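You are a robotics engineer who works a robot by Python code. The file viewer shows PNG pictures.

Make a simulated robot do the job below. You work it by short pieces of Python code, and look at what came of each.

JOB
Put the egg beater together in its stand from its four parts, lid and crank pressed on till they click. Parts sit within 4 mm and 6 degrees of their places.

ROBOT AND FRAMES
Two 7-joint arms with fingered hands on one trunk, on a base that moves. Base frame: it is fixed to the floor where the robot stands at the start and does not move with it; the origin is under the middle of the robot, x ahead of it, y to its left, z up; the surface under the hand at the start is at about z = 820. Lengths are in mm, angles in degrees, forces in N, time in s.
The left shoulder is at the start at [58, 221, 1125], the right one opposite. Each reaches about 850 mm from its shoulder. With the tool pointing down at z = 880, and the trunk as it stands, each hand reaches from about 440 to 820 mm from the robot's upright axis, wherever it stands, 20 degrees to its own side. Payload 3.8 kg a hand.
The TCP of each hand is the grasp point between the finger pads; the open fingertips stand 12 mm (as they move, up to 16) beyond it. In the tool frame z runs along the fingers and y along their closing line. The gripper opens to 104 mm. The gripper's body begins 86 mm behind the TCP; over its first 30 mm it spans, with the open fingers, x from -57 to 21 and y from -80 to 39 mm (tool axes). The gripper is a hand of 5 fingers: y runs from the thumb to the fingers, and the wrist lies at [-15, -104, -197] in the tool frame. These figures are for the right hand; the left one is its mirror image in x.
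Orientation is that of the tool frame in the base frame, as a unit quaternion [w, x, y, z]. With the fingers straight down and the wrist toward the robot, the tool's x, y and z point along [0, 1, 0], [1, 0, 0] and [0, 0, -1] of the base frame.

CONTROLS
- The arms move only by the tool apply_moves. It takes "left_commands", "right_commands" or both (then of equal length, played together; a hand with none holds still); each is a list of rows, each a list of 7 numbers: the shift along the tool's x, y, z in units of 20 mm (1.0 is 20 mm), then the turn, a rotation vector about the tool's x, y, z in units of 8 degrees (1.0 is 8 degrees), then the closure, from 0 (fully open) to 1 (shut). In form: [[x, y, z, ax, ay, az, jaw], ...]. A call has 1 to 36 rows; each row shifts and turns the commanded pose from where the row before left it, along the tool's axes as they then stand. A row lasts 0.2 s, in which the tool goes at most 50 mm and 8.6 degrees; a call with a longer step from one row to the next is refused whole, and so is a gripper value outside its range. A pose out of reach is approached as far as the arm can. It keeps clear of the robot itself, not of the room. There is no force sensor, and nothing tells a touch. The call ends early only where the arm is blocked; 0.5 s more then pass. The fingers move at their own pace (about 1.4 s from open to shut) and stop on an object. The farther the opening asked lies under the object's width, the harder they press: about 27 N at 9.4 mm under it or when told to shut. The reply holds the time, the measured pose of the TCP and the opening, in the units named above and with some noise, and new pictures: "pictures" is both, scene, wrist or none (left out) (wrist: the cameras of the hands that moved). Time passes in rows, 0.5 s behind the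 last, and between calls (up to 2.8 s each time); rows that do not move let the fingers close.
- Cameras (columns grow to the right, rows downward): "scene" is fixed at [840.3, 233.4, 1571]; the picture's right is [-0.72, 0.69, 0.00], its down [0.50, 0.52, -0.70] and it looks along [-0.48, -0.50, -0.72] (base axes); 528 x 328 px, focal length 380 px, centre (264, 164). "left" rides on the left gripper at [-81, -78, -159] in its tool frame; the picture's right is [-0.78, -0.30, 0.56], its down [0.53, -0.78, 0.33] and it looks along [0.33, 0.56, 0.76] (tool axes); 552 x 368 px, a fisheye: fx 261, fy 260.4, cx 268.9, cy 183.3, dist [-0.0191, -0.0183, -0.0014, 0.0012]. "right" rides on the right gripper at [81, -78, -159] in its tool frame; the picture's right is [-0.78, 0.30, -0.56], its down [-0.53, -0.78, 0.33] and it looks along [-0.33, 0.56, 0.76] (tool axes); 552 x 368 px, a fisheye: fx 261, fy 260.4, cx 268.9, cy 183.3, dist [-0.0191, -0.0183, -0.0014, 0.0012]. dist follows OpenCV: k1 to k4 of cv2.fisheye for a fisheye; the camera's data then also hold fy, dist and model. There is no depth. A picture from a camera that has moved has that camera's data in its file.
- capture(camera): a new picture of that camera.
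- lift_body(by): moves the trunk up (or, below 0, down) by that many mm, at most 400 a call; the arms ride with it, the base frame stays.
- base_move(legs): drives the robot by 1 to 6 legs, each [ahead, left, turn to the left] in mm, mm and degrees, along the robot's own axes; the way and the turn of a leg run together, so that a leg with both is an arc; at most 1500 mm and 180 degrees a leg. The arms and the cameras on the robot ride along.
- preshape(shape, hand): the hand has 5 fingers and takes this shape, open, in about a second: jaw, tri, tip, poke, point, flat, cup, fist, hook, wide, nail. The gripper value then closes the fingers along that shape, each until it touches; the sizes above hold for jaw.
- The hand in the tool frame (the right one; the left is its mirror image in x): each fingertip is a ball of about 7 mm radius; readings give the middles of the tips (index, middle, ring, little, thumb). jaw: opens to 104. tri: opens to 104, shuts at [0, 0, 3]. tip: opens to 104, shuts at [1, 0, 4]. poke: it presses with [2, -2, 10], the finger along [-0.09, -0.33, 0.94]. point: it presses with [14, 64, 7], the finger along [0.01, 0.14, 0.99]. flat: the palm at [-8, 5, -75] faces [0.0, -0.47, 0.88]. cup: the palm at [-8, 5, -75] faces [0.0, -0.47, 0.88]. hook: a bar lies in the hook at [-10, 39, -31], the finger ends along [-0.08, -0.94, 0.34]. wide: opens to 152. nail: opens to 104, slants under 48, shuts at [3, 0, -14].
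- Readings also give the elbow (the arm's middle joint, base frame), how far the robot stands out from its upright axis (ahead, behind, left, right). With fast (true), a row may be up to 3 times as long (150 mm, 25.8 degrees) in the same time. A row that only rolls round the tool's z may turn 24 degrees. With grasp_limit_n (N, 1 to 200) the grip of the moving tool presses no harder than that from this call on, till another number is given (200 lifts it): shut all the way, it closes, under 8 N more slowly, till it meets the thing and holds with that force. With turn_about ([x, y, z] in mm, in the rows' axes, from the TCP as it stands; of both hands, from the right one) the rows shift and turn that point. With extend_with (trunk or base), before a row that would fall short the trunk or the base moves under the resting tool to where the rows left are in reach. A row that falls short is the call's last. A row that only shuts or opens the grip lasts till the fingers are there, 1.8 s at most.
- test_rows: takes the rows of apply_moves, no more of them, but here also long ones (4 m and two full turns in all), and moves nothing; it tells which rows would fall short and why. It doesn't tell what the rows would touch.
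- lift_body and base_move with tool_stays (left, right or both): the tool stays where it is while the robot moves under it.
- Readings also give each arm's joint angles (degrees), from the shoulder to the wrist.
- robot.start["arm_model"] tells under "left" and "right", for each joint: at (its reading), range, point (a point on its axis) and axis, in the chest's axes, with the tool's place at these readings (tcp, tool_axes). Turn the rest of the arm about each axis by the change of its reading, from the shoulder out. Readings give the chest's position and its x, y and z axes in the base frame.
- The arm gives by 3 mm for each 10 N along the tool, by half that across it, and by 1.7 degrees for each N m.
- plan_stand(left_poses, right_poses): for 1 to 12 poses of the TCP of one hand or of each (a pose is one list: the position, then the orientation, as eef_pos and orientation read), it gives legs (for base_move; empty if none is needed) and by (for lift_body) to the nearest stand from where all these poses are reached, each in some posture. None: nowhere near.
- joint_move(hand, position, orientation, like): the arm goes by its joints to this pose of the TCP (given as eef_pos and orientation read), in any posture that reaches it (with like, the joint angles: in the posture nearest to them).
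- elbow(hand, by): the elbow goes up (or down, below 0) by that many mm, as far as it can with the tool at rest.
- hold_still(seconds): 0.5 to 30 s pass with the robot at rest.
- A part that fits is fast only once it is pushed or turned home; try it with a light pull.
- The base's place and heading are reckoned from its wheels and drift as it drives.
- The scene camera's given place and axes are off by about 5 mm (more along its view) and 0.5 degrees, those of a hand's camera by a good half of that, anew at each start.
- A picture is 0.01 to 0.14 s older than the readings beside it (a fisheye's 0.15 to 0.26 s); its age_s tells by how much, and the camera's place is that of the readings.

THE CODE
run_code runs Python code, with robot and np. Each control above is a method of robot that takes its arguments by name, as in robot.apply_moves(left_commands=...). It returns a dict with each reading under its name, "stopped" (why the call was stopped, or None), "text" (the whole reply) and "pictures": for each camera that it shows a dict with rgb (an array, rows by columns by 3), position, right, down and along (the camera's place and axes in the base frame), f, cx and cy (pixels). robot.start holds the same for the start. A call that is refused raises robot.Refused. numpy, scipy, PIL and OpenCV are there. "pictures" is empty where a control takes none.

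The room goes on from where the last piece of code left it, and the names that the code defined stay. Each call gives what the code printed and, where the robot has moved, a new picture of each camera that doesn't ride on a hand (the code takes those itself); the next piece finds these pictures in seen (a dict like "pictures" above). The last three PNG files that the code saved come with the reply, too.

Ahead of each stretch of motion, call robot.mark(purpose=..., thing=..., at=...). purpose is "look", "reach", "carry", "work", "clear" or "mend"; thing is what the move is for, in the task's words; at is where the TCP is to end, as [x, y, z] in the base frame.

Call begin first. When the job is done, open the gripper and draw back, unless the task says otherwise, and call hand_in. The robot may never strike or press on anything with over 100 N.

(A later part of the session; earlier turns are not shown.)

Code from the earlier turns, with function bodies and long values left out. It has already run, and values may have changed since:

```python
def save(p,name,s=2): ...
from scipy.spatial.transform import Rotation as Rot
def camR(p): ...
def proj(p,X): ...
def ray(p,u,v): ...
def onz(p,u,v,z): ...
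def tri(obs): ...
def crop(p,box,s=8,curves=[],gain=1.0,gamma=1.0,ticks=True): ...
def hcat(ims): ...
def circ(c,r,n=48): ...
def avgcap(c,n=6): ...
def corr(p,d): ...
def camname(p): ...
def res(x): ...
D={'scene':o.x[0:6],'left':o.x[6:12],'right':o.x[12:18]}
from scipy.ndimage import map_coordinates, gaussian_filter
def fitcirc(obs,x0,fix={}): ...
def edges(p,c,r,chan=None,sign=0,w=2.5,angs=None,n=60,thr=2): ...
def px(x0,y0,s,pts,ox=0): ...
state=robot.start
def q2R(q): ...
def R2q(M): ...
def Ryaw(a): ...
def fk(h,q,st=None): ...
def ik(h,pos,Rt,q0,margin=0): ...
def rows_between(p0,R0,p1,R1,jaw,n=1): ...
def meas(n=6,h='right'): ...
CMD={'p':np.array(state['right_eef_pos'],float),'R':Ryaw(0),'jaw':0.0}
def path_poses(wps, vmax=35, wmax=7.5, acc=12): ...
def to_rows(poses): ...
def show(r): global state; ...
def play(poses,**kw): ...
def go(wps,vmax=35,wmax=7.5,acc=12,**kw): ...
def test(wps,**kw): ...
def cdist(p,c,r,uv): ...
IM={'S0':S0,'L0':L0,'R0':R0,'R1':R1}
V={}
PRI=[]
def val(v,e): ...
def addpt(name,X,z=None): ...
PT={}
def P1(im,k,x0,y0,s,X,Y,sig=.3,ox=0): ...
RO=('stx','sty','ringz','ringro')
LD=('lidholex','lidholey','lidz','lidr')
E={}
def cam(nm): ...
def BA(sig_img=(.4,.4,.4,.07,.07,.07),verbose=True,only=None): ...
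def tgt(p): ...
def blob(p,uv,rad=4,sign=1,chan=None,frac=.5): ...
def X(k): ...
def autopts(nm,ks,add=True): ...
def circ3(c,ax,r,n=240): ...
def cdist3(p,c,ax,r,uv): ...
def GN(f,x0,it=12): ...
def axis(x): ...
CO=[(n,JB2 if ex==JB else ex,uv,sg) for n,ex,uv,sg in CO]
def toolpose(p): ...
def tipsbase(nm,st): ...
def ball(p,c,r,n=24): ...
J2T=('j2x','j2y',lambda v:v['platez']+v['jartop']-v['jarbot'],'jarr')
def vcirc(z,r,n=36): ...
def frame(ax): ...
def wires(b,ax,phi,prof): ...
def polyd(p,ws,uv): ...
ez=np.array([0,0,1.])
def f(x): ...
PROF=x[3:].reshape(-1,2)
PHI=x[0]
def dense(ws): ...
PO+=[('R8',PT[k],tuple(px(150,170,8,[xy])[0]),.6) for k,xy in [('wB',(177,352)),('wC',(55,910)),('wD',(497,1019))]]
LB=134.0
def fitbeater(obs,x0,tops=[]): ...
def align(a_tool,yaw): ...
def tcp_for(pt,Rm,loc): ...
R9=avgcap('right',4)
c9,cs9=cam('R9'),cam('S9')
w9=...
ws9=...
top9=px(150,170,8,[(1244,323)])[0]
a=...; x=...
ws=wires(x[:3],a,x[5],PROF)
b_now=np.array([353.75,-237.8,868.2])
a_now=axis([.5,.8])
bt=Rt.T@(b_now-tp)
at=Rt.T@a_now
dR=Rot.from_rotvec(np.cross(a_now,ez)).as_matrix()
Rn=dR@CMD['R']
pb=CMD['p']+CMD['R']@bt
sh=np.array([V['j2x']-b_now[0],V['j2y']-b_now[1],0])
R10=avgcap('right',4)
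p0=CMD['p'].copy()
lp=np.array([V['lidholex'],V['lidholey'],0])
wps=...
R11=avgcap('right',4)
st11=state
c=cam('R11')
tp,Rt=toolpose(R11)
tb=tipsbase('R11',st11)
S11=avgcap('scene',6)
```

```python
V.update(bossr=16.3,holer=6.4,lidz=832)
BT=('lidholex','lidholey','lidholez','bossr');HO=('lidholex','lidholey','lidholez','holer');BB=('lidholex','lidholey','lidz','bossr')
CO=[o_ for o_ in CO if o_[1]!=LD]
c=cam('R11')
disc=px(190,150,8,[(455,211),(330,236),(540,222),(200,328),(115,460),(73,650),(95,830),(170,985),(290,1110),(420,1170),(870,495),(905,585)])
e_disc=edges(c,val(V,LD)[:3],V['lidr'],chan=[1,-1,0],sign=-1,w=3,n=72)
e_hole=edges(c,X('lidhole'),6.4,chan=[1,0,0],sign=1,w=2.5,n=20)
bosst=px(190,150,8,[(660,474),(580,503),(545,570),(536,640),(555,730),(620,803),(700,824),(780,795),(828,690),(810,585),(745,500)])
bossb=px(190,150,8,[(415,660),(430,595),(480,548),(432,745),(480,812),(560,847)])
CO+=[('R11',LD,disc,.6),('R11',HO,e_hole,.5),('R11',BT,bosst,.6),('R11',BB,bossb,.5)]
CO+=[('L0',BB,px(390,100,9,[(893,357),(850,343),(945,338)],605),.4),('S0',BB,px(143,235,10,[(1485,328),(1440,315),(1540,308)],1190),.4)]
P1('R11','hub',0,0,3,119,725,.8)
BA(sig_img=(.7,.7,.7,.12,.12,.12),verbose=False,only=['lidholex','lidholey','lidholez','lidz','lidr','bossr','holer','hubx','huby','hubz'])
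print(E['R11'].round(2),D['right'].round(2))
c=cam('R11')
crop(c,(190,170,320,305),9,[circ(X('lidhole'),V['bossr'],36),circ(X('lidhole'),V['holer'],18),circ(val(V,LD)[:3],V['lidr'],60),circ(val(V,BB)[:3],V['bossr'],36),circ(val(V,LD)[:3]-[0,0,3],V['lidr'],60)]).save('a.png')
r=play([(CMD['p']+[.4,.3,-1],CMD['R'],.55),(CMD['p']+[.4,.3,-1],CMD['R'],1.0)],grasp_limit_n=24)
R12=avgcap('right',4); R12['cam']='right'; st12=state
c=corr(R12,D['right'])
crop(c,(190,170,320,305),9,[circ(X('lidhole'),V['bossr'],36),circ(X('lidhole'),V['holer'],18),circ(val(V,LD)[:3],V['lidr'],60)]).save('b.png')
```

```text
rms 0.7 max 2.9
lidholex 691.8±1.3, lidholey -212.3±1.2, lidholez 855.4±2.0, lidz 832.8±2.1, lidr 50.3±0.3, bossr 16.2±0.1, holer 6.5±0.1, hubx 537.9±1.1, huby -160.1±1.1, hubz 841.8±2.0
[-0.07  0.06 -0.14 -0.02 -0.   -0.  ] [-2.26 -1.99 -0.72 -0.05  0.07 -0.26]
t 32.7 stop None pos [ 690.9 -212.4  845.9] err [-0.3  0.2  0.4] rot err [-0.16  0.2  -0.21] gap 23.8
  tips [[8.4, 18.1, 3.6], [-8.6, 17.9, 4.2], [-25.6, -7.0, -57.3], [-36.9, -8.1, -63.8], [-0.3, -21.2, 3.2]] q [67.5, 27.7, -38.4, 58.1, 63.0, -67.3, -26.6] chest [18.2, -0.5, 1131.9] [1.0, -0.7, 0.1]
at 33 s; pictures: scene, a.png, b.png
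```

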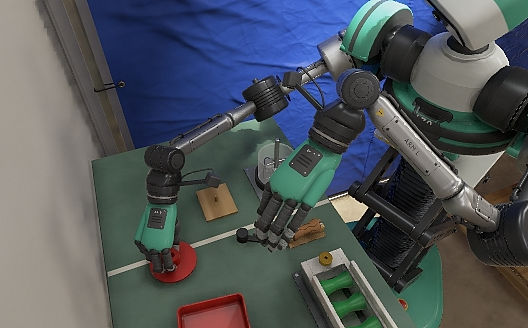

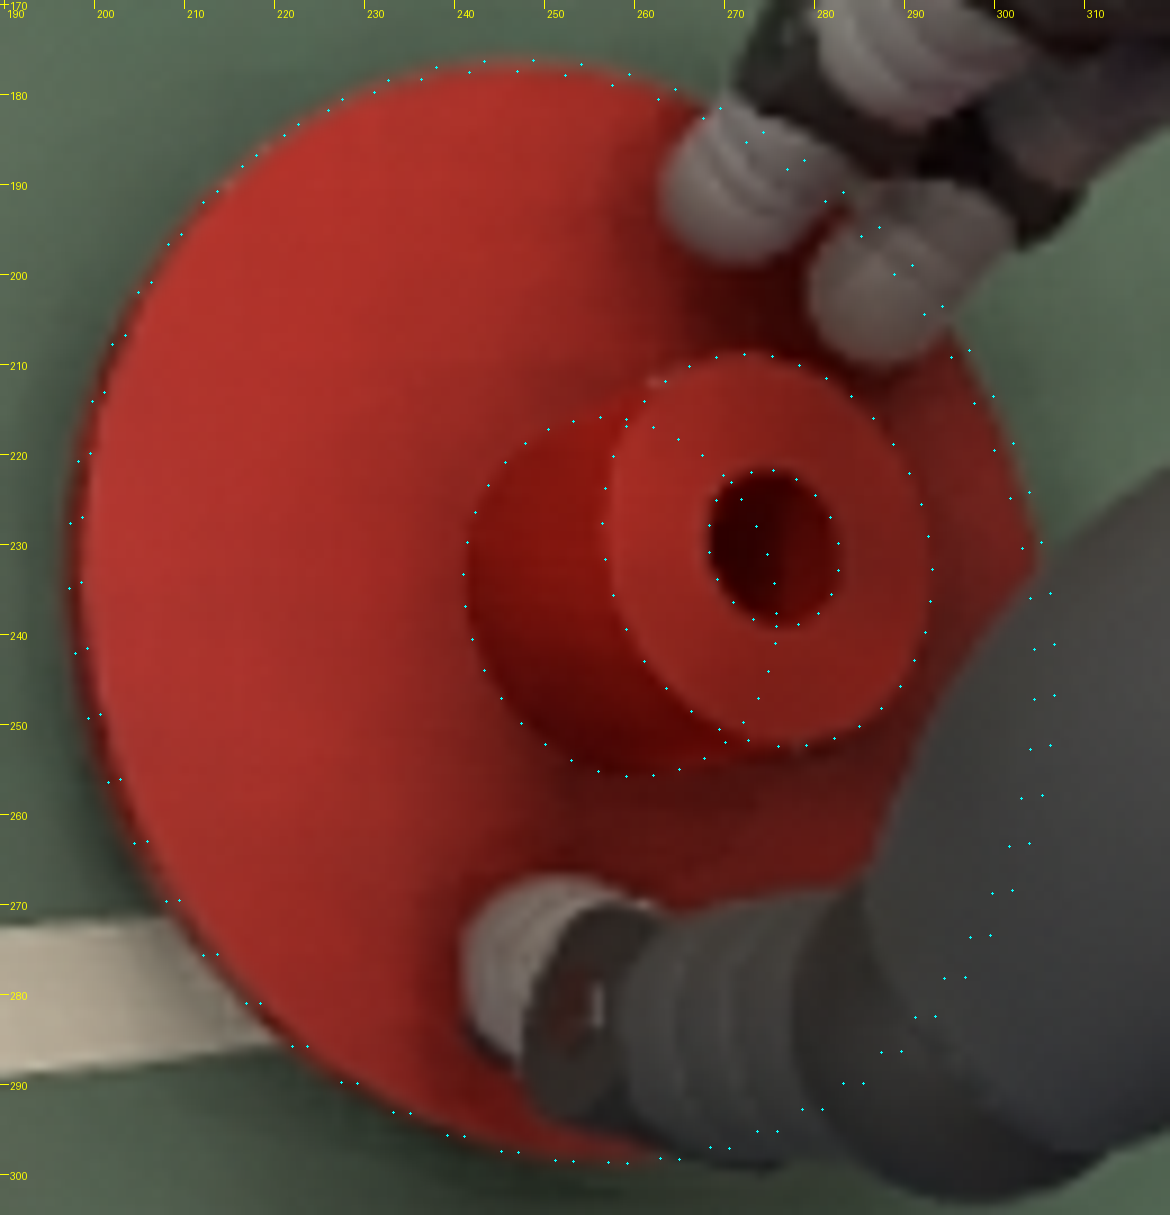

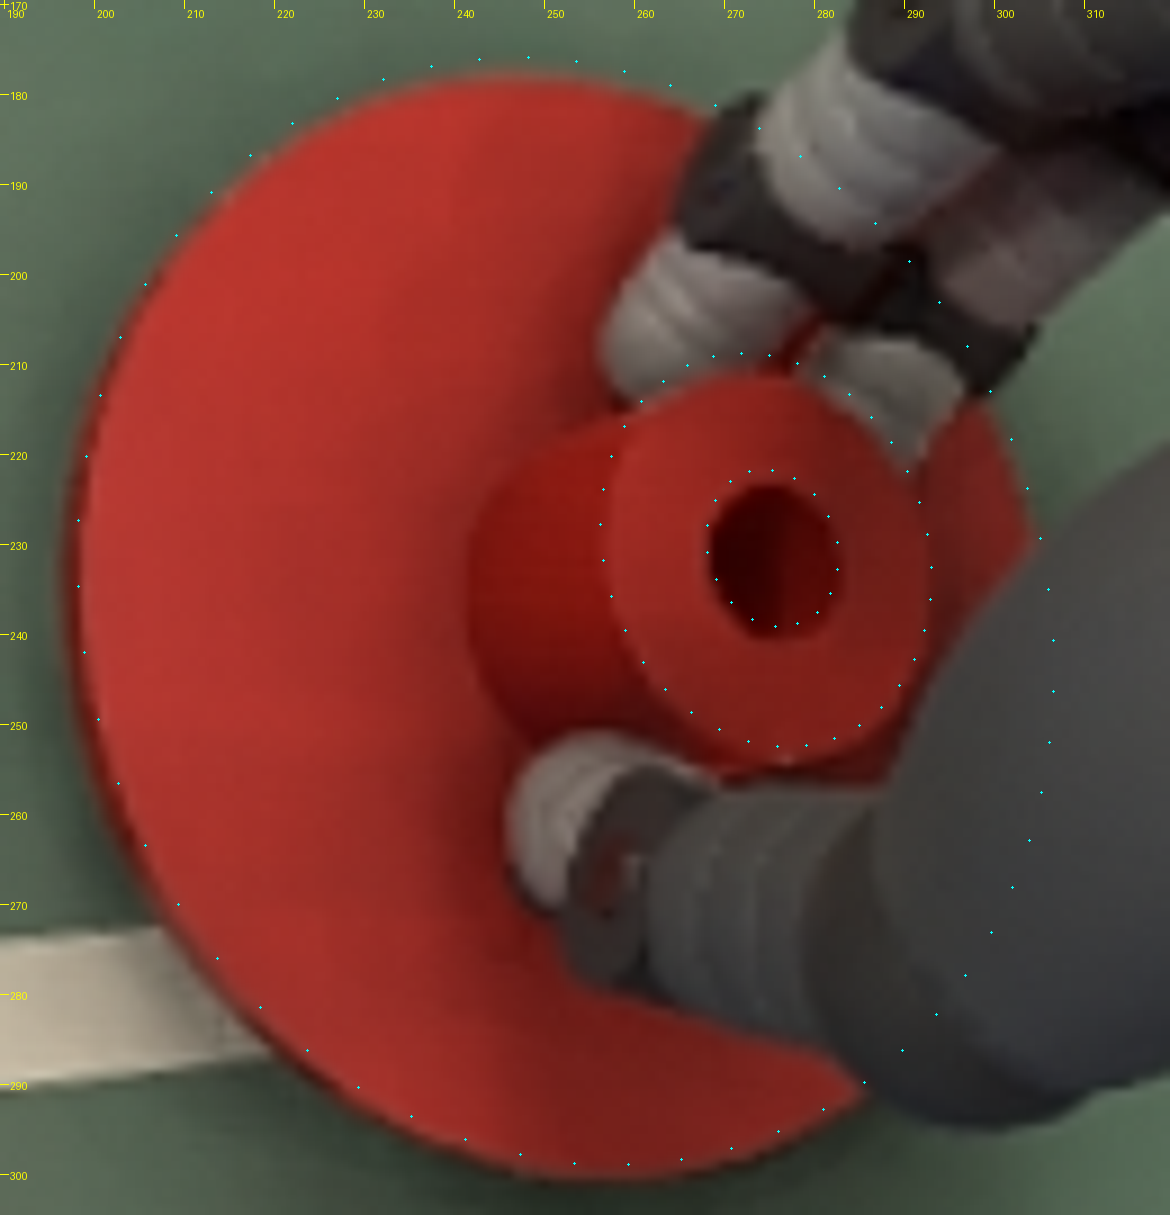

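```python
robot.mark(purpose='carry',thing='lid of the egg beater',at=[353,-238,927])
p0=CMD['p'].copy()
wps=[(p0+[-4,0,35],Ryaw(38),1),((600,-220,960),Ryaw(45),1),((490,-230,1000),Ryaw(55),1),((422,-235,1003),Ryaw(60),1)]
r=go(wps,vmax=30,acc=8)
R13=avgcap('right',4); R13['cam']='right'; IM['R13']=R13; st13=state
autopts('R13',['s2','s4'])
c=cam('R13'); tp,Rt=toolpose(R13); print(tp)
crop(c,(70,160,320,315),6,[circ(val(V,J2T)[:3],V['jarr'],60),circ([V['j2x'],V['j2y'],965],6,16)]).save('a.png')
S13=avgcap('scene',6);S13['cam']='scene';IM['S13']=S13
crop(cam('S13'),(215,100,305,195),11,[[[V['j2x'],V['j2y'],z] for z in range(835,966,10)]]).save('b.png')
```

```text
t 36.1 stop None pos [ 422.7 -232.1 1000.9] err [ 0.7  2.9 -2.1] rot err [-0.3  0.2  0.2] gap 19.3
  tips [[8.4, 18.1, 3.6], [-8.6, 17.2, 3.9], [-25.3, -5.0, -64.8], [-36.8, -5.5, -70.1], [1.0, -20.3, 3.4]] q [41.2, 68.1, -10.3, 122.3, 98.0, -84.4, -18.3] chest [19.6, 0.2, 1129.9] [1.0, -0.7, 0.1]
R13 s2 [116.4 197.2] [-1.12  0.06]
R13 s4 [ 86.3 284.3] [-1.36  0.33]
[ 422.55034111 -234.0763762  1002.91903258]
at 36 s; pictures: scene, a.png, b.png
```

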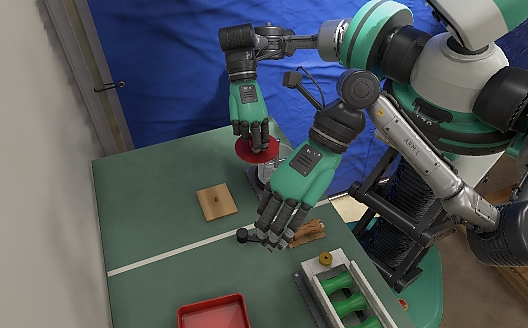

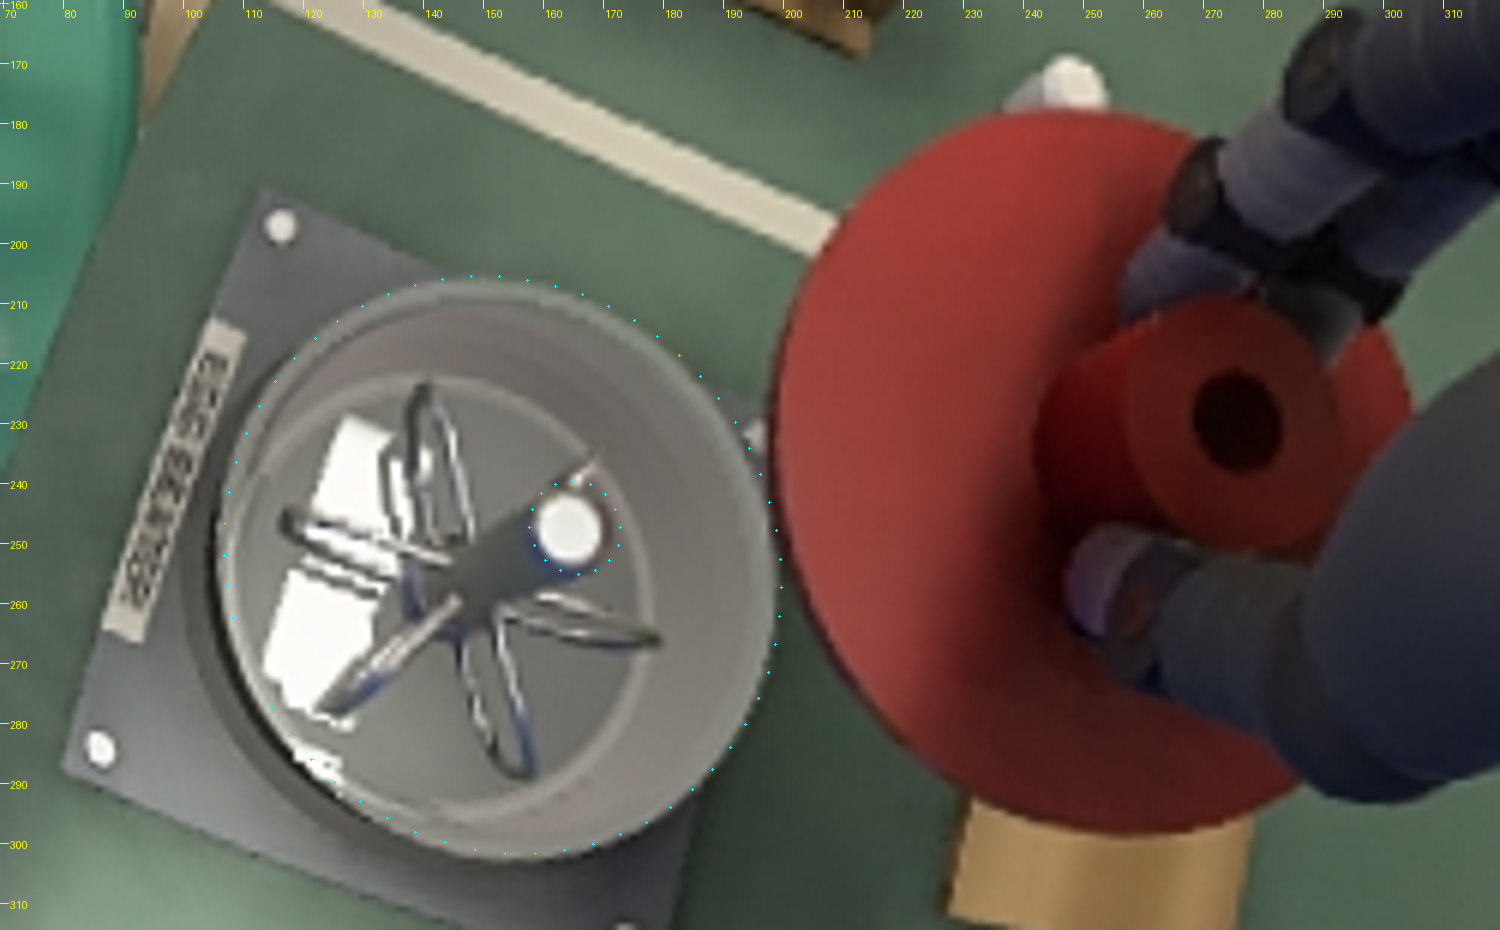

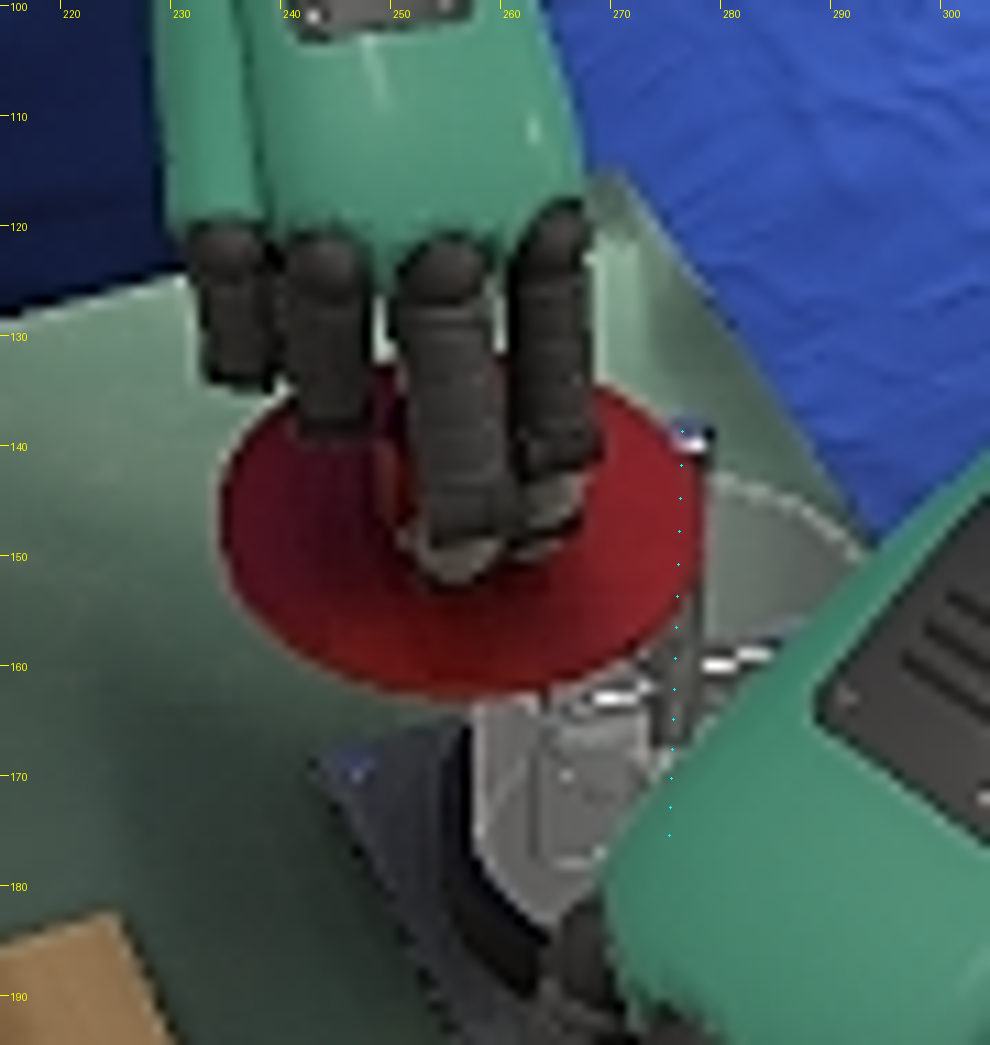

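```python
CO.append(('R13',J2T,px(70,160,6,[(480,278),(360,307),(260,405),(221,560),(280,725),(400,828),(520,860),(650,820),(740,730),(776,600),(700,380),(600,302)]),.5))
addpt('top2',[353.4,-238.2,965])
u=blob(R13,(164.3,247.7),8); print(u)
PO.append(('R13',PT['top2'],tuple(u),.4)); P1('S11','top2',245,115,12,390,295,.35)
PRI.append((lambda v:v['top2z']-v['shaftz']-4.6,1.0))
BA(sig_img=(.7,.7,.7,.12,.12,.12),verbose=False,only=['j2x','j2y','top2x','top2y','top2z'])
print(E['R13'].round(2),D['right'].round(2))
HB=V['lidholez']-V['lidz']
def edges3(p,c,ax,r,chan=None,sign=0,w=2.5,n=60,thr=2,keep=None):
    img=p['rgb'].astype(float); g=img.mean(2) if chan is None else img@np.array(chan,float)
    cv=proj(p,circ3(c,ax,r,n)); cen=cv.mean(0); out=[]
    for i in range(n):
        if keep is not None and not keep(cv[i]): continue
        t=cv[(i+1)%n]-cv[i-1]; nn=np.array([t[1],-t[0]]); nn/=np.linalg.norm(nn)
        if nn@(cv[i]-cen)<0: nn=-nn
        s=np.arange(-w,w+.01,.1); q=cv[i]+s[:,None]*nn
        v=map_coordinates(g,[q[:,1],q[:,0]],order=3,mode='nearest'); dv=np.gradient(gaussian_filter(v,4,mode='nearest'),.1)
        dv=np.abs(dv) if sign==0 else dv*sign; j=np.argmax(dv)
        if 1<j<len(s)-2 and dv[j]>thr: out.append(q[j])
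    return np.array(out).reshape(-1,2)
def fitlid(c,x0,cs=None,keeps=None):
    # x: centre of disc top, tilt
    x=np.array(x0,float)
    for w in (4,2.5,2):
        a=axis(x[3:5])
        ed=edges3(c,x[:3],a,V['lidr'],[1,-1,0],-1,w,90,8,keep=lambda q:(q[0]<262 and q[1]<200) or q[0]<245 or (q[1]>292 and q[0]<280) or (q[0]>298 and 216<q[1]<227))
        eh=edges3(c,x[:3]+a*HB,a,V['holer'],[1,0,0],1,w,20,3)
        eb=edges3(c,x[:3],a,V['bossr'],[1,0,0],1,w,40,3,keep=lambda q:q[0]<249 and q[1]<246)
        es=edges3(cs,x[:3],a,V['lidr'],[1,-1,0],-1,2,40,8,keep=keeps) if cs is not None else None
        def f(x):
            a=axis(x[3:5]); r=[cdist3(c,x[:3],a,V['lidr'],ed)/.6,cdist3(c,x[:3]+a*HB,a,V['holer'],eh)/.4]
            if len(eb): r.append(cdist3(c,x[:3],a,V['bossr'],eb)/.5)
            if cs is not None: r.append(cdist3(cs,x[:3]-a*1.2,a,V['lidr'],es)/.5)
            return np.concatenate(r)
        x,sd,rr=GN(f,x,8)
    print('lid',x.round(2),sd.round(2),rr.std().round(2),len(ed),len(eh),len(eb))
    return x
x=fitlid(cam('R11'),[V['lidholex'],V['lidholey'],V['lidz'],0,0]); print('ref',V['lidholex'],V['lidholey'],V['lidz'])
def toolposec(nm):
    p=IM[nm]; return toolpose(corr(p,E.get(nm,np.zeros(6))))
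tp,Rt=toolposec('R13'); c=cam('R13')
for cs in (None,cam('S13')):
    x=fitlid(c,[*(tp+Rt@[0,0,13.5]),0,0],cs,keeps=lambda q:q[1]>142); a=axis(x[3:5])
    print('tool',(Rt.T@(x[:3]-tp)).round(2),(Rt.T@a).round(4))
X13=x
crop(c,(190,170,320,305),9,[circ3(x[:3]+a*HB,a,V['bossr'],36),circ3(x[:3]+a*HB,a,V['holer'],18),circ3(x[:3],a,V['lidr'],60),circ3(x[:3],a,V['bossr'],36)]).save('a.png')
```

```text
[164.34236182 247.58689397]
rms 0.7 max 3.2
j2x 353.6±1.0, j2y -238.4±1.0, top2x 353.3±1.0, top2y -238.1±1.1, top2z 964.8±1.9
[-0.17 -0.07  0.55  0.02  0.16 -0.03] [-2.23 -1.99 -0.71 -0.04  0.08 -0.27]
lid [ 690.96 -212.42  833.66    0.38    0.78] [0.18 0.08 0.29 0.31 0.29] 0.76 49 20 10
ref 691.772092500681 -212.3099869633084 832.8631317442637
lid [ 423.79 -234.    989.7    -0.68    2.68] [0.2  0.12 0.32 0.31 0.28] 0.57 43 20 9
tool [-0.63  0.17 13.04] [ 0.0322  0.0324 -0.999 ]
lid [ 423.95 -233.86  989.26   -0.45    2.63] [0.16 0.11 0.23 0.3  0.27] 0.64 43 20 9
tool [-0.69  0.37 13.49] [ 0.0284  0.0338 -0.999 ]
at 36 s; pictures: a.png
```

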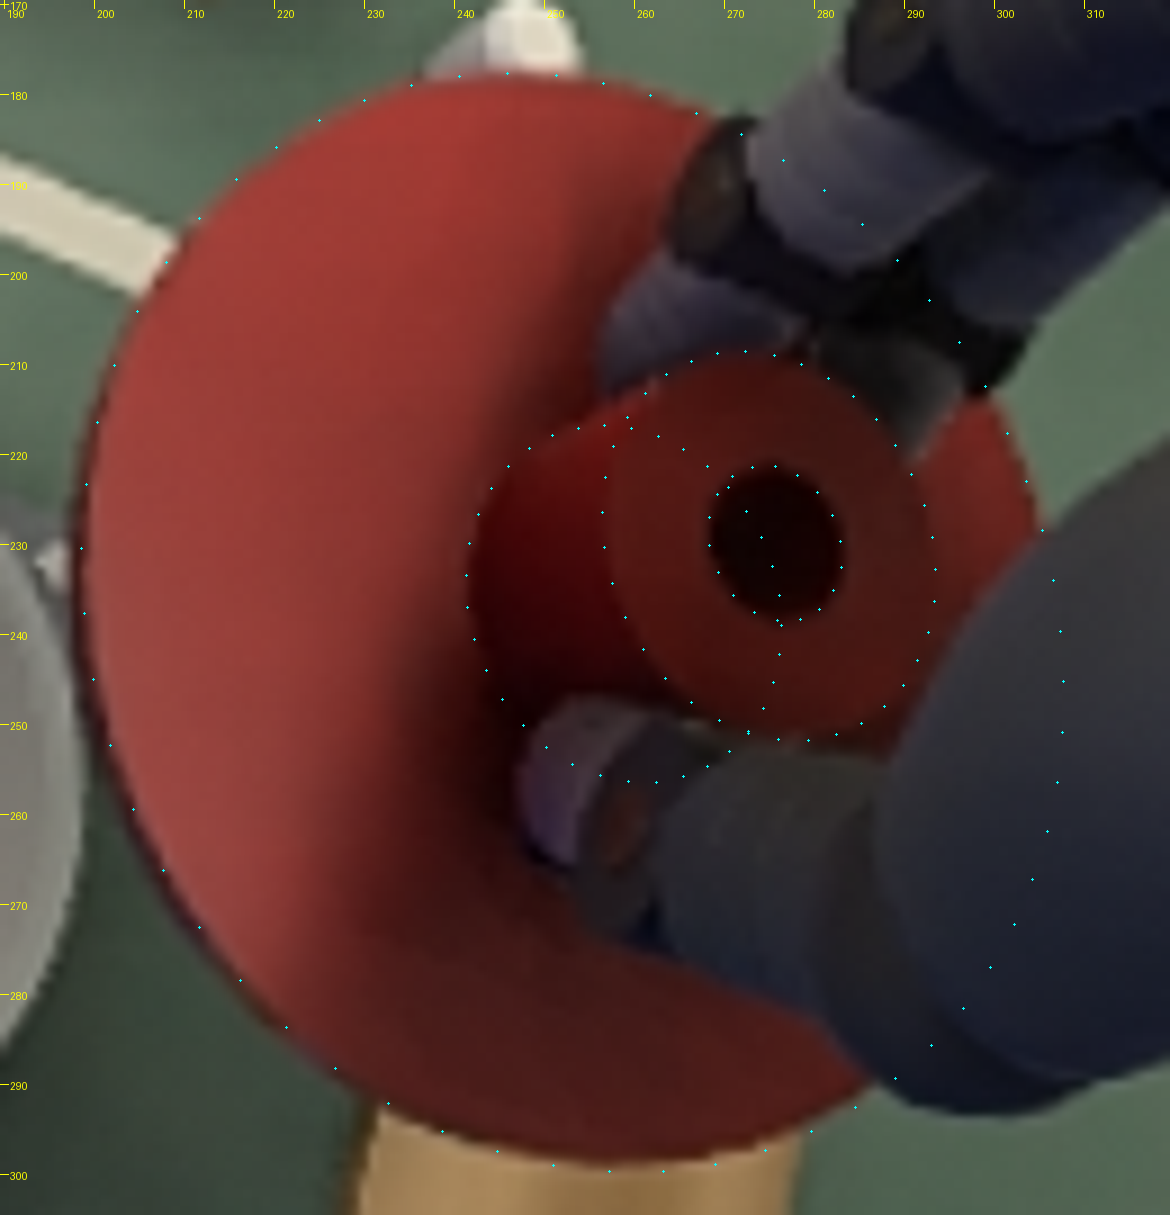

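```python
lt=np.array([-.9,.7,13.7]); la=np.array([np.radians(1.4),np.radians(1.3),-1]); la/=np.linalg.norm(la)
Rl=align(la,60)
OFF=np.array([.7,.9,.8])
T2=np.array([V['top2x'],V['top2y'],0])
wps=[(tcp_for(T2+[12,0,988],Rl,lt),Rl,1),(tcp_for(T2+[0,0,982],Rl,lt),Rl,1)]
r=go(wps,vmax=18,acc=6)
R14=avgcap('right',4); R14['cam']='right'; IM['R14']=R14; st14=state
autopts('R14',['s2','s4'])
c=cam('R14'); tp,Rt=toolpose(R14); print(tp)
crop(c,(120,160,320,315),7,[circ(val(V,J2T)[:3],V['jarr'],60),circ(val(V,RO)[:3],V['ringro'],60)]).save('a.png')
S14=avgcap('scene',6);S14['cam']='scene';IM['S14']=S14
crop(cam('S14'),(240,100,310,195),11,[[[V['j2x'],V['j2y'],z] for z in range(835,966,10)],circ(T2+[0,0,982],50.3)]).save('b.png')
```

```text
t 37.8 stop None pos [ 352.5 -239.1  994.5] err [ 0.9  0.5 -0.4] rot err [-0.01  0.02  0.09] gap 19.7
  tips [[8.4, 18.1, 3.6], [-8.6, 17.2, 3.9], [-25.3, -5.0, -64.8], [-36.8, -5.5, -70.1], [1.0, -20.3, 3.4]] q [8.3, 64.8, 24.6, 135.4, 100.9, -87.7, -17.1] chest [19.5, 0.1, 1129.9] [1.0, -0.7, 0.1]
R14 s2 [167.7 200.6] [-1.72  1.49]
R14 s4 [140.8 286.4] [-1.66  1.48]
[ 351.92638869 -240.32540112  994.85814604]
at 38 s; pictures: scene, a.png, b.png
```

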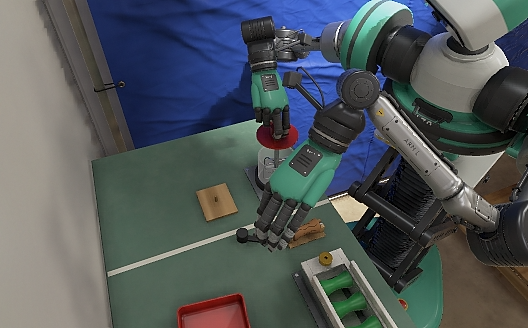

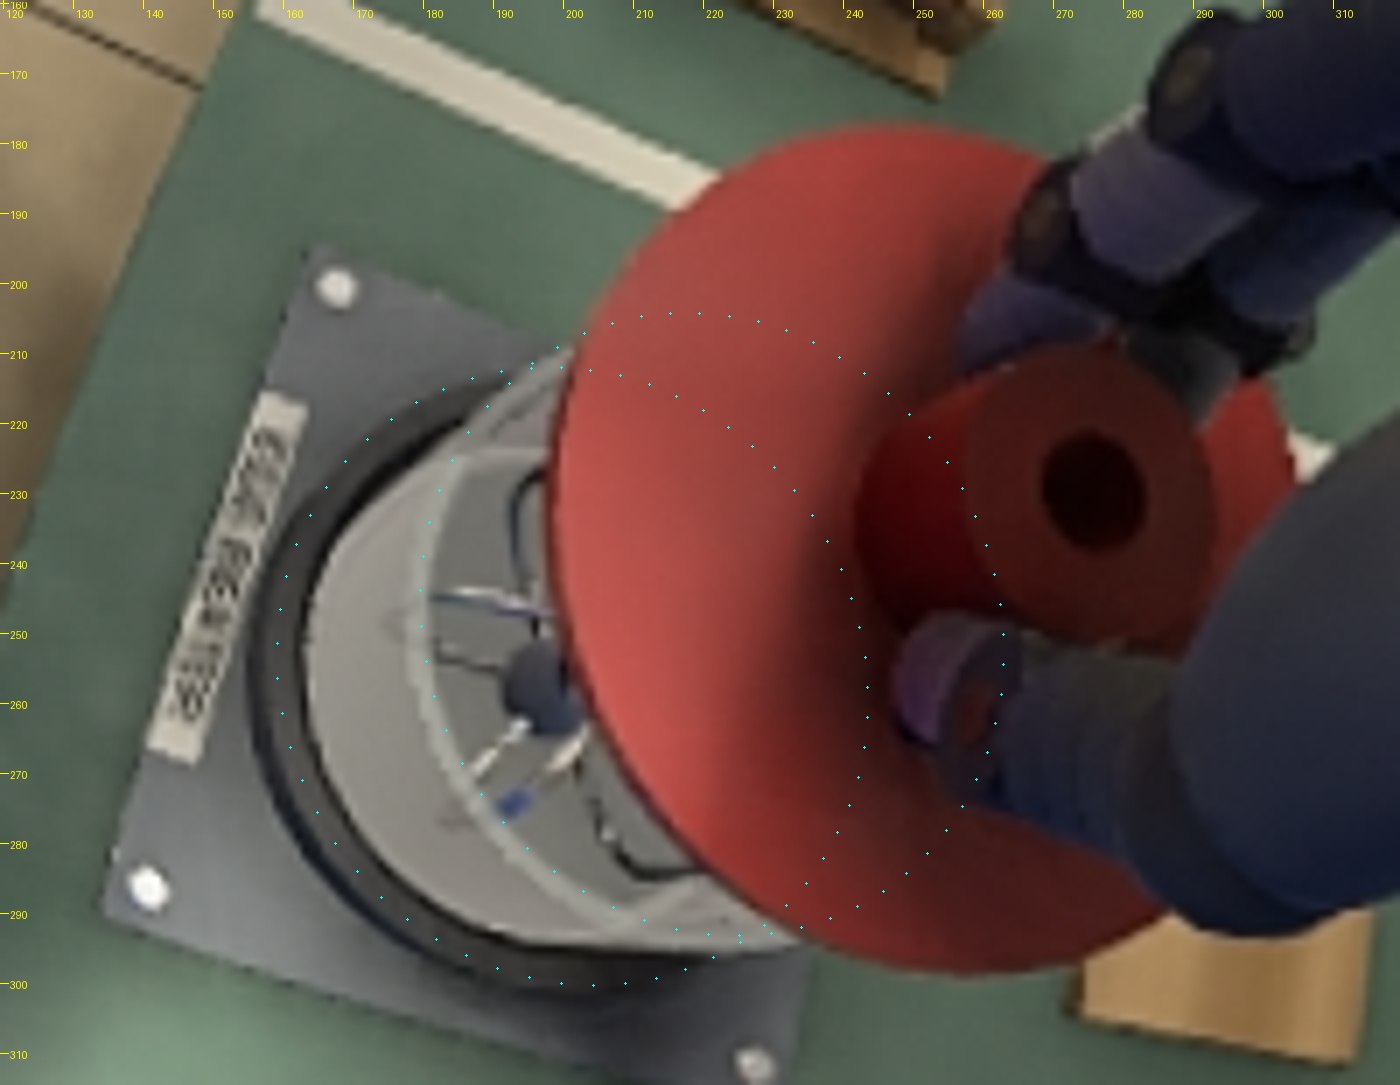

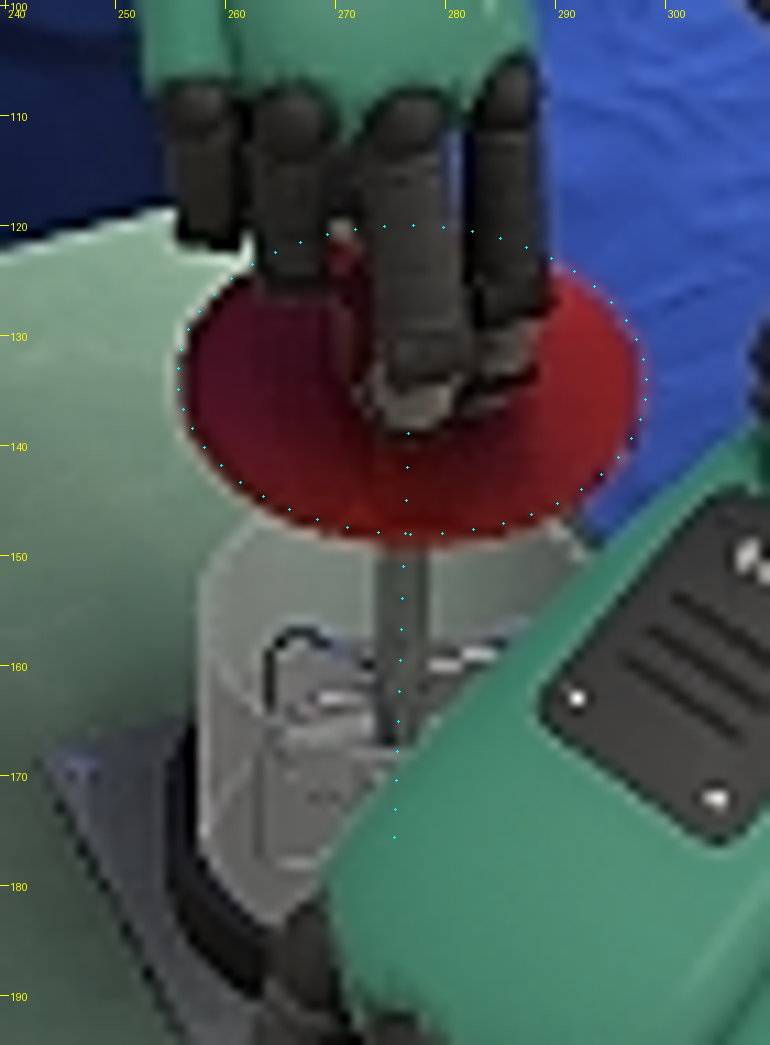

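```python
u=blob(R14,px(120,160,7,[(755,1065)])[0],5); PO.append(('R14',PT['s3'],tuple(u),.3))
P1('R14','wD',120,160,7,1352,1062,.7);P1('R14','wC',120,160,7,1082,1015,.7)
P1('R13','wD',70,160,6,1237,931,1.5);P1('R13','wC',70,160,6,950,912,.7)
CO.append(('R14',J2T,px(120,160,7,[(555,358),(490,410),(435,490),(407,610),(412,690),(450,780),(510,855),(590,915),(720,952),(780,949)]),.5))
CO.append(('R14',RO,px(120,160,7,[(470,385),(360,450),(295,545),(267,660),(290,790),(380,905),(520,980)]),.6))
SI=(.9,.9,.9,.15,.15,.15)
BA(sig_img=SI,verbose=False,only=['j2x','j2y','top2x','top2y','top2z'])
print(E['R14'].round(2),E['R13'].round(2),D['right'].round(2))
tp,Rt=toolposec('R14'); c=cam('R14'); print('tool',tp,CMD['p'])
for cs in (None,cam('S14')):
    x=fitlid(c,[*(tp+Rt@[0,0,13.5]),0,0],cs,keeps=lambda q:q[1]>128); a=axis(x[3:5])
    print('tool',(Rt.T@(x[:3]-tp)).round(2),(Rt.T@a).round(4),'hole bottom - shaft top',(x[:3]-12*a-X('top2')).round(2))
print('model',(tp+Rt@lt-12*Rt@la-X('top2')).round(2),Rt@la)
```

```text
rms 0.72 max 3.6
j2x 353.5±1.1, j2y -239.0±1.1, top2x 353.2±1.2, top2y -238.7±1.2, top2z 965.0±2.0
[ 0.75 -1.38  0.44  0.09  0.16 -0.05] [-0.41  0.09  0.48 -0.03  0.17  0.02] [-1.98 -1.78 -0.85 -0.04  0.07 -0.29]
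tool [ 353.16538387 -238.79565354  995.79524853] [ 351.60549369 -239.62368882  994.89849541]
lid [ 354.22 -238.49  982.38   -0.56    0.5 ] [0.16 0.1  0.27 0.32 0.27] 0.68 52 20 8
tool [-1.02  0.46 13.41] [ 0.0321  0.0271 -0.9991] hole bottom - shaft top [1.14 0.12 5.43]
lid [ 354.33 -238.39  982.01   -0.27    0.48] [0.14 0.09 0.21 0.29 0.26] 0.69 52 20 8
tool [-1.08  0.6  13.79] [ 0.0275  0.0294 -0.9992] hole bottom - shaft top [1.2  0.23 5.06]
model [1.1  0.49 5.15] [-0.00537406  0.00098172  0.99998508]
at 38 s; pictures: none, as the robot has not moved
```

```python
p0=CMD['p'].copy()+[-1.0,-.3,0]
r=go([(p0+[0,0,-3],Rl,1),(p0+[0,0,-17],Rl,1)],vmax=5,acc=3)
R15=avgcap('right',3); R15['cam']='right'; st15=state
c=corr(R15,D['right']); tp,Rt=toolpose(R15)
x=fitlid(c,[*(tp+Rt@lt),0,0]); a=axis(x[3:5]); print('tool',(Rt.T@(x[:3]-tp)).round(2),(Rt.T@a).round(4))
crop(c,(120,160,320,315),6).save('a.png')
```

```text
t 39.3 stop None pos [ 351.6 -239.7  977.3] err [ 1.   0.2 -0.6] rot err [-0.09  0.16  0.21] gap 19.7
  tips [[8.4, 18.1, 3.6], [-8.6, 17.2, 3.9], [-25.3, -5.0, -64.8], [-36.8, -5.5, -70.1], [1.0, -20.3, 3.4]] q [5.0, 62.2, 25.0, 136.1, 98.1, -87.7, -18.8] chest [19.6, 0.2, 1129.9] [1.0, -0.7, 0.1]
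lid [ 351.72 -239.33  963.32   -0.28    0.46] [0.16 0.09 0.26 0.32 0.26] 0.75 54 20 10
tool [-1.04  0.58 13.56] [ 0.0318  0.0241 -0.9992]
at 39 s; pictures: scene, a.png
```

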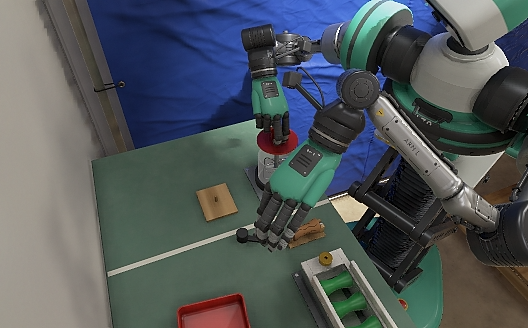

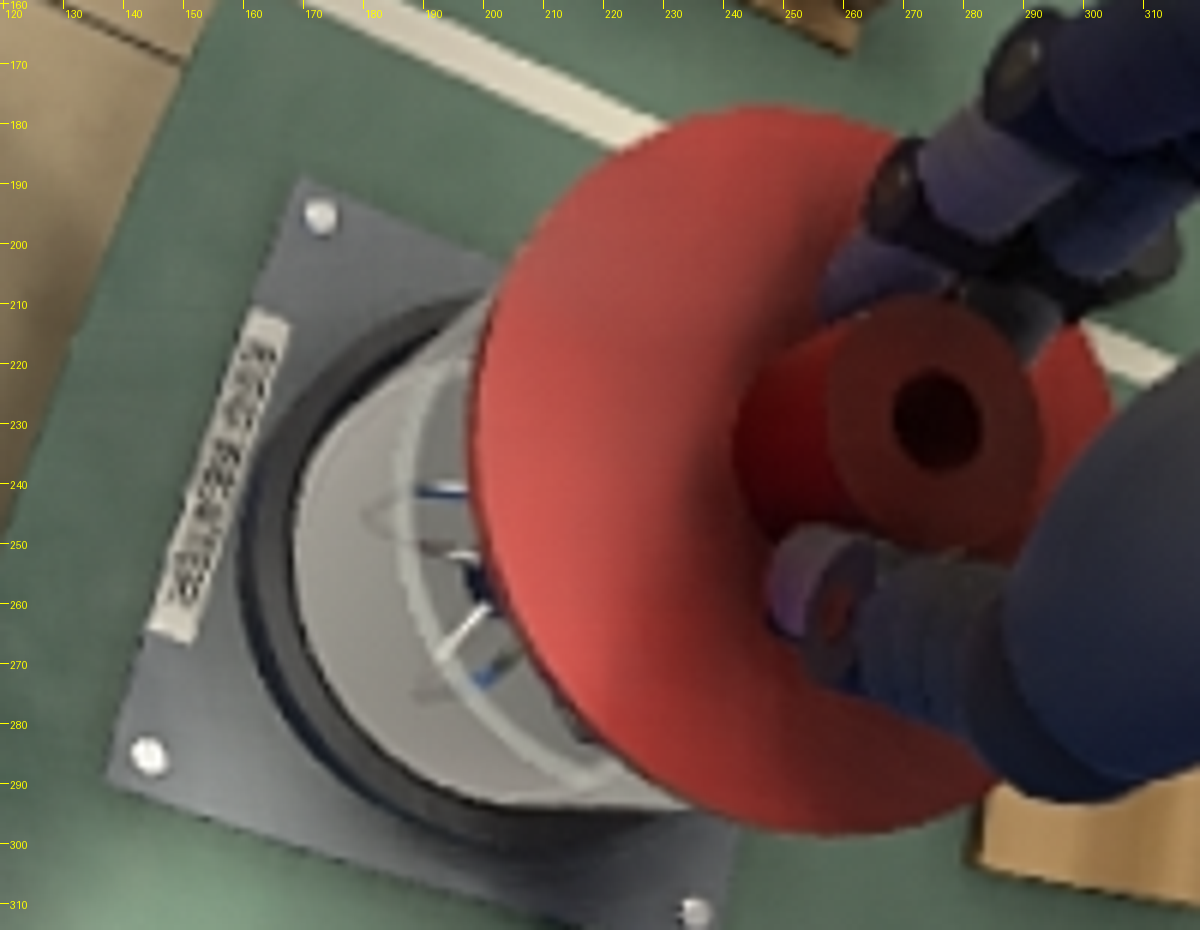

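```python
p0=CMD['p'].copy()
r=go([(p0+[.1,0,-38],Rl,1),(p0+[.1,0,-51],Rl,1)],vmax=9,acc=3)
def lidcheck(nm):
    p=avgcap('right',3); p['cam']='right'; IM[nm]=p
    # locate this picture on the stand's screws
    obs=[]
    for k in ['s2','s4','s3']:
        c=cam(nm); u0=proj(c,X(k))[0]; u=blob(c,u0,5.5*261/np.linalg.norm(X(k)-c['position'])+2.5)
        if np.linalg.norm(u-u0)<3.5 and p['rgb'][int(u[1]+.5),int(u[0]+.5)].min()>150: obs.append((k,u))
    def f(e): 
        c=corr(p,D['right']+e); return np.concatenate([(proj(c,X(k))[0]-u)/.25 for k,u in obs]+[e/SI])
    e,sd,rr=GN(f,np.zeros(6)); E[nm]=e; print([k for k,u in obs],e.round(2))
    for k,u in obs: PO.append((nm,PT[k],tuple(u),.25))
    tp,Rt=toolposec(nm); c=cam(nm); print('tcp',tp.round(2))
    return c,tp,Rt
c,tp,Rt=lidcheck('R16')
x=fitlid(c,[*(tp+Rt@lt),0,0]); a=axis(x[3:5]); print('tool',(Rt.T@(x[:3]-tp)).round(2),(Rt.T@a).round(4),'rim',val(V,J2T))
crop(c,(140,150,340,325),7).save('a.png')
```

```text
t 41.2 stop None pos [ 352.3 -240.   929.2] err [ 1.6 -0.1  2.3] rot err [-0.18 -0.17  0.09] gap 19.7
  tips [[8.6, 16.6, 3.9], [-10.4, 17.0, 4.2], [-24.7, -3.7, -64.5], [-36.8, -5.5, -70.1], [-0.6, -20.5, 2.3]] q [-2.7, 56.6, 24.3, 137.0, 90.6, -85.3, -24.0] chest [17.1, 0.8, 1130.1] [1.0, -0.7, 0.1]
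['s2', 's4'] [-0.59  0.11 -0.34  0.01 -0.12 -0.04]
tcp [ 350.9  -239.48  930.16]
lid [ 352.89 -239.43  916.29   -0.81    0.68] [0.17 0.1  0.32 0.46 0.29] 0.84 52 10 6
tool [-2.    0.76 13.85] [ 0.0396  0.0229 -0.999 ] rim [ 353.48111955 -239.00979869  910.49553522   46.93205128]
at 41 s; pictures: scene, a.png
```

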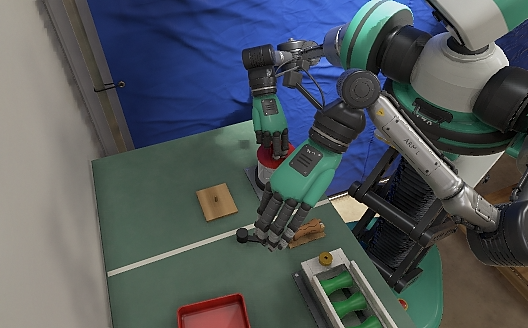

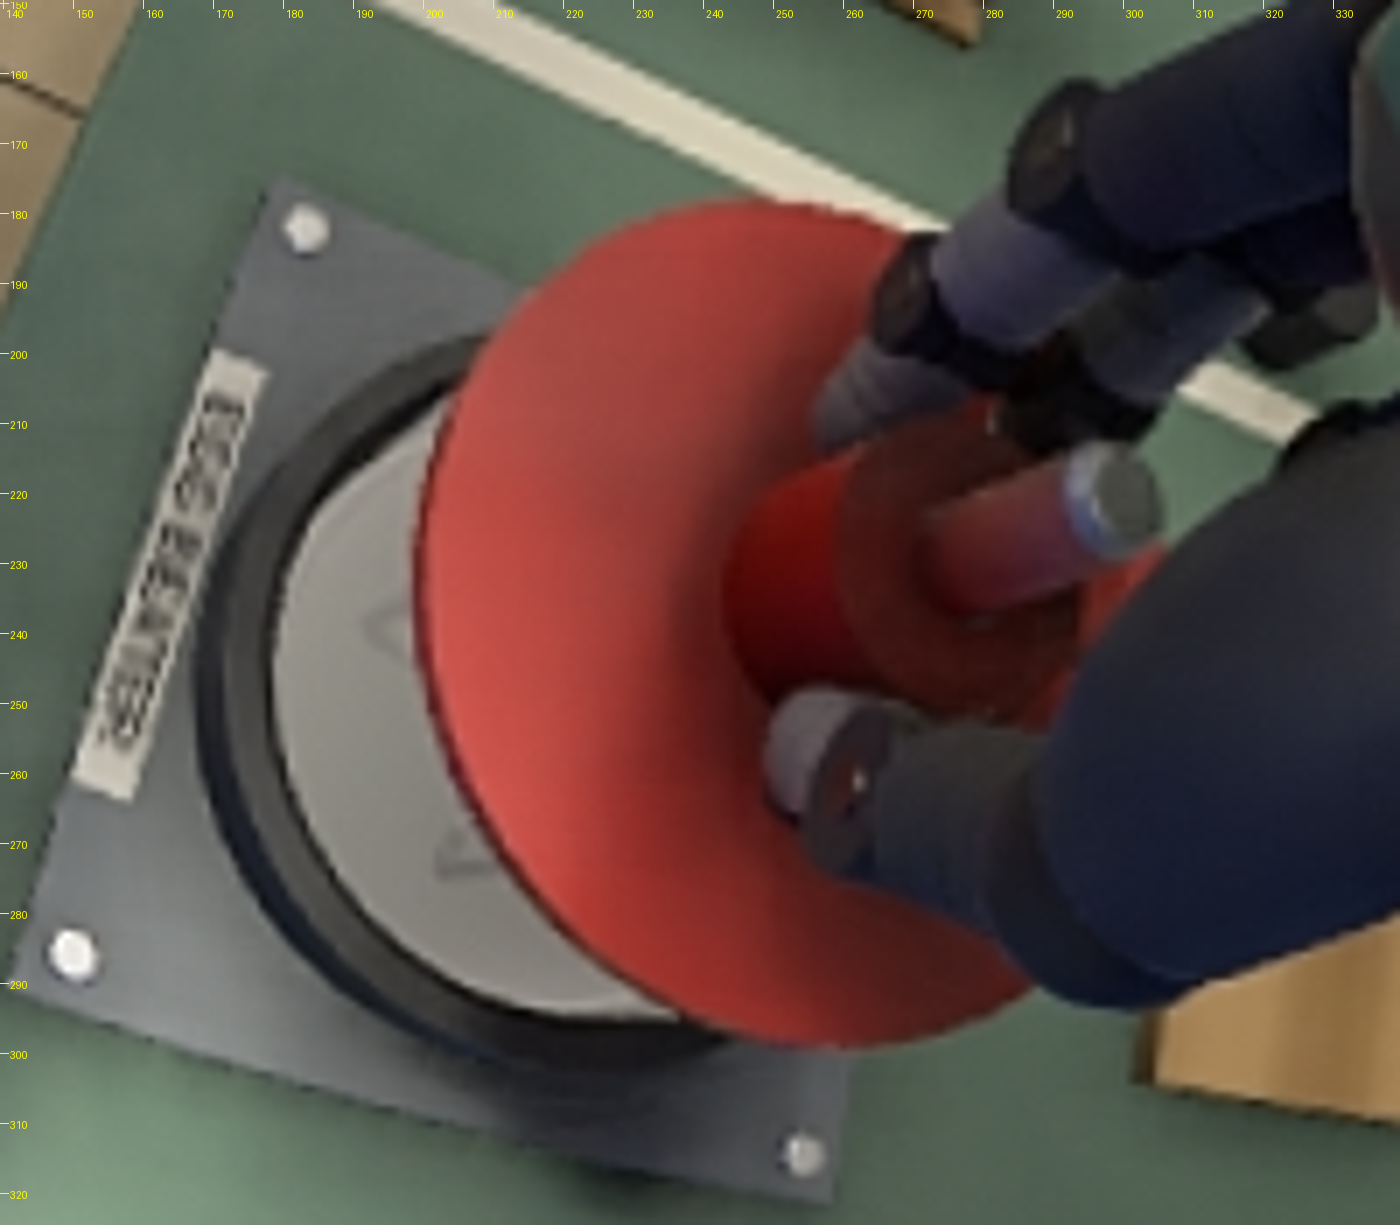

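```python
S16=avgcap('scene',8);S16['cam']='scene'
robot.mark(purpose='work',thing='lid of the egg beater',at=[352,-239.5,926])
pl0=CMD['p'].copy()
r=go([(pl0+[.3,.2,-10],Rl,1)],vmax=3,acc=2)
c,tp,Rt=lidcheck('R17')
x=fitlid(c,[*(tp+Rt@[-2,.7,12.5]),0,0]); a=axis(x[3:5]); print('tool',(Rt.T@(x[:3]-tp)).round(2),(Rt.T@a).round(4))
S17=avgcap('scene',8);S17['cam']='scene'
hcat([crop(IM['R16'],(190,170,320,310),6),crop(c,(190,170,320,310),6)]).save('a.png')
hcat([crop(S16,(245,135,305,195),12),crop(S17,(245,135,305,195),12)]).save('b.png')
```

```text
t 42.3 stop None pos [ 352.6 -239.5  928.1] err [ 1.6  0.2 11.2] rot err [-0.68 -0.27 -0.27] gap 18.9
  tips [[9.9, 17.3, 3.7], [-8.5, 16.5, 4.2], [-24.7, -3.7, -64.5], [-36.8, -5.5, -70.1], [0.2, -19.9, 2.6]] q [-2.8, 56.8, 23.9, 137.0, 89.9, -84.9, -23.9] chest [16.7, 1.1, 1131.1] [1.1, -0.7, 0.1]
['s2', 's4'] [ 0.04  0.08 -0.2  -0.   -0.01 -0.01]
tcp [ 352.12 -239.61  927.84]
lid [ 353.39 -238.88  915.75   -3.52    2.29] [0.17 0.1  0.39 0.61 0.31] 0.96 51 9 8
tool [-0.9   1.08 12.1 ] [ 0.0874  0.0195 -0.996 ]
at 42 s; pictures: scene, a.png, b.png
```

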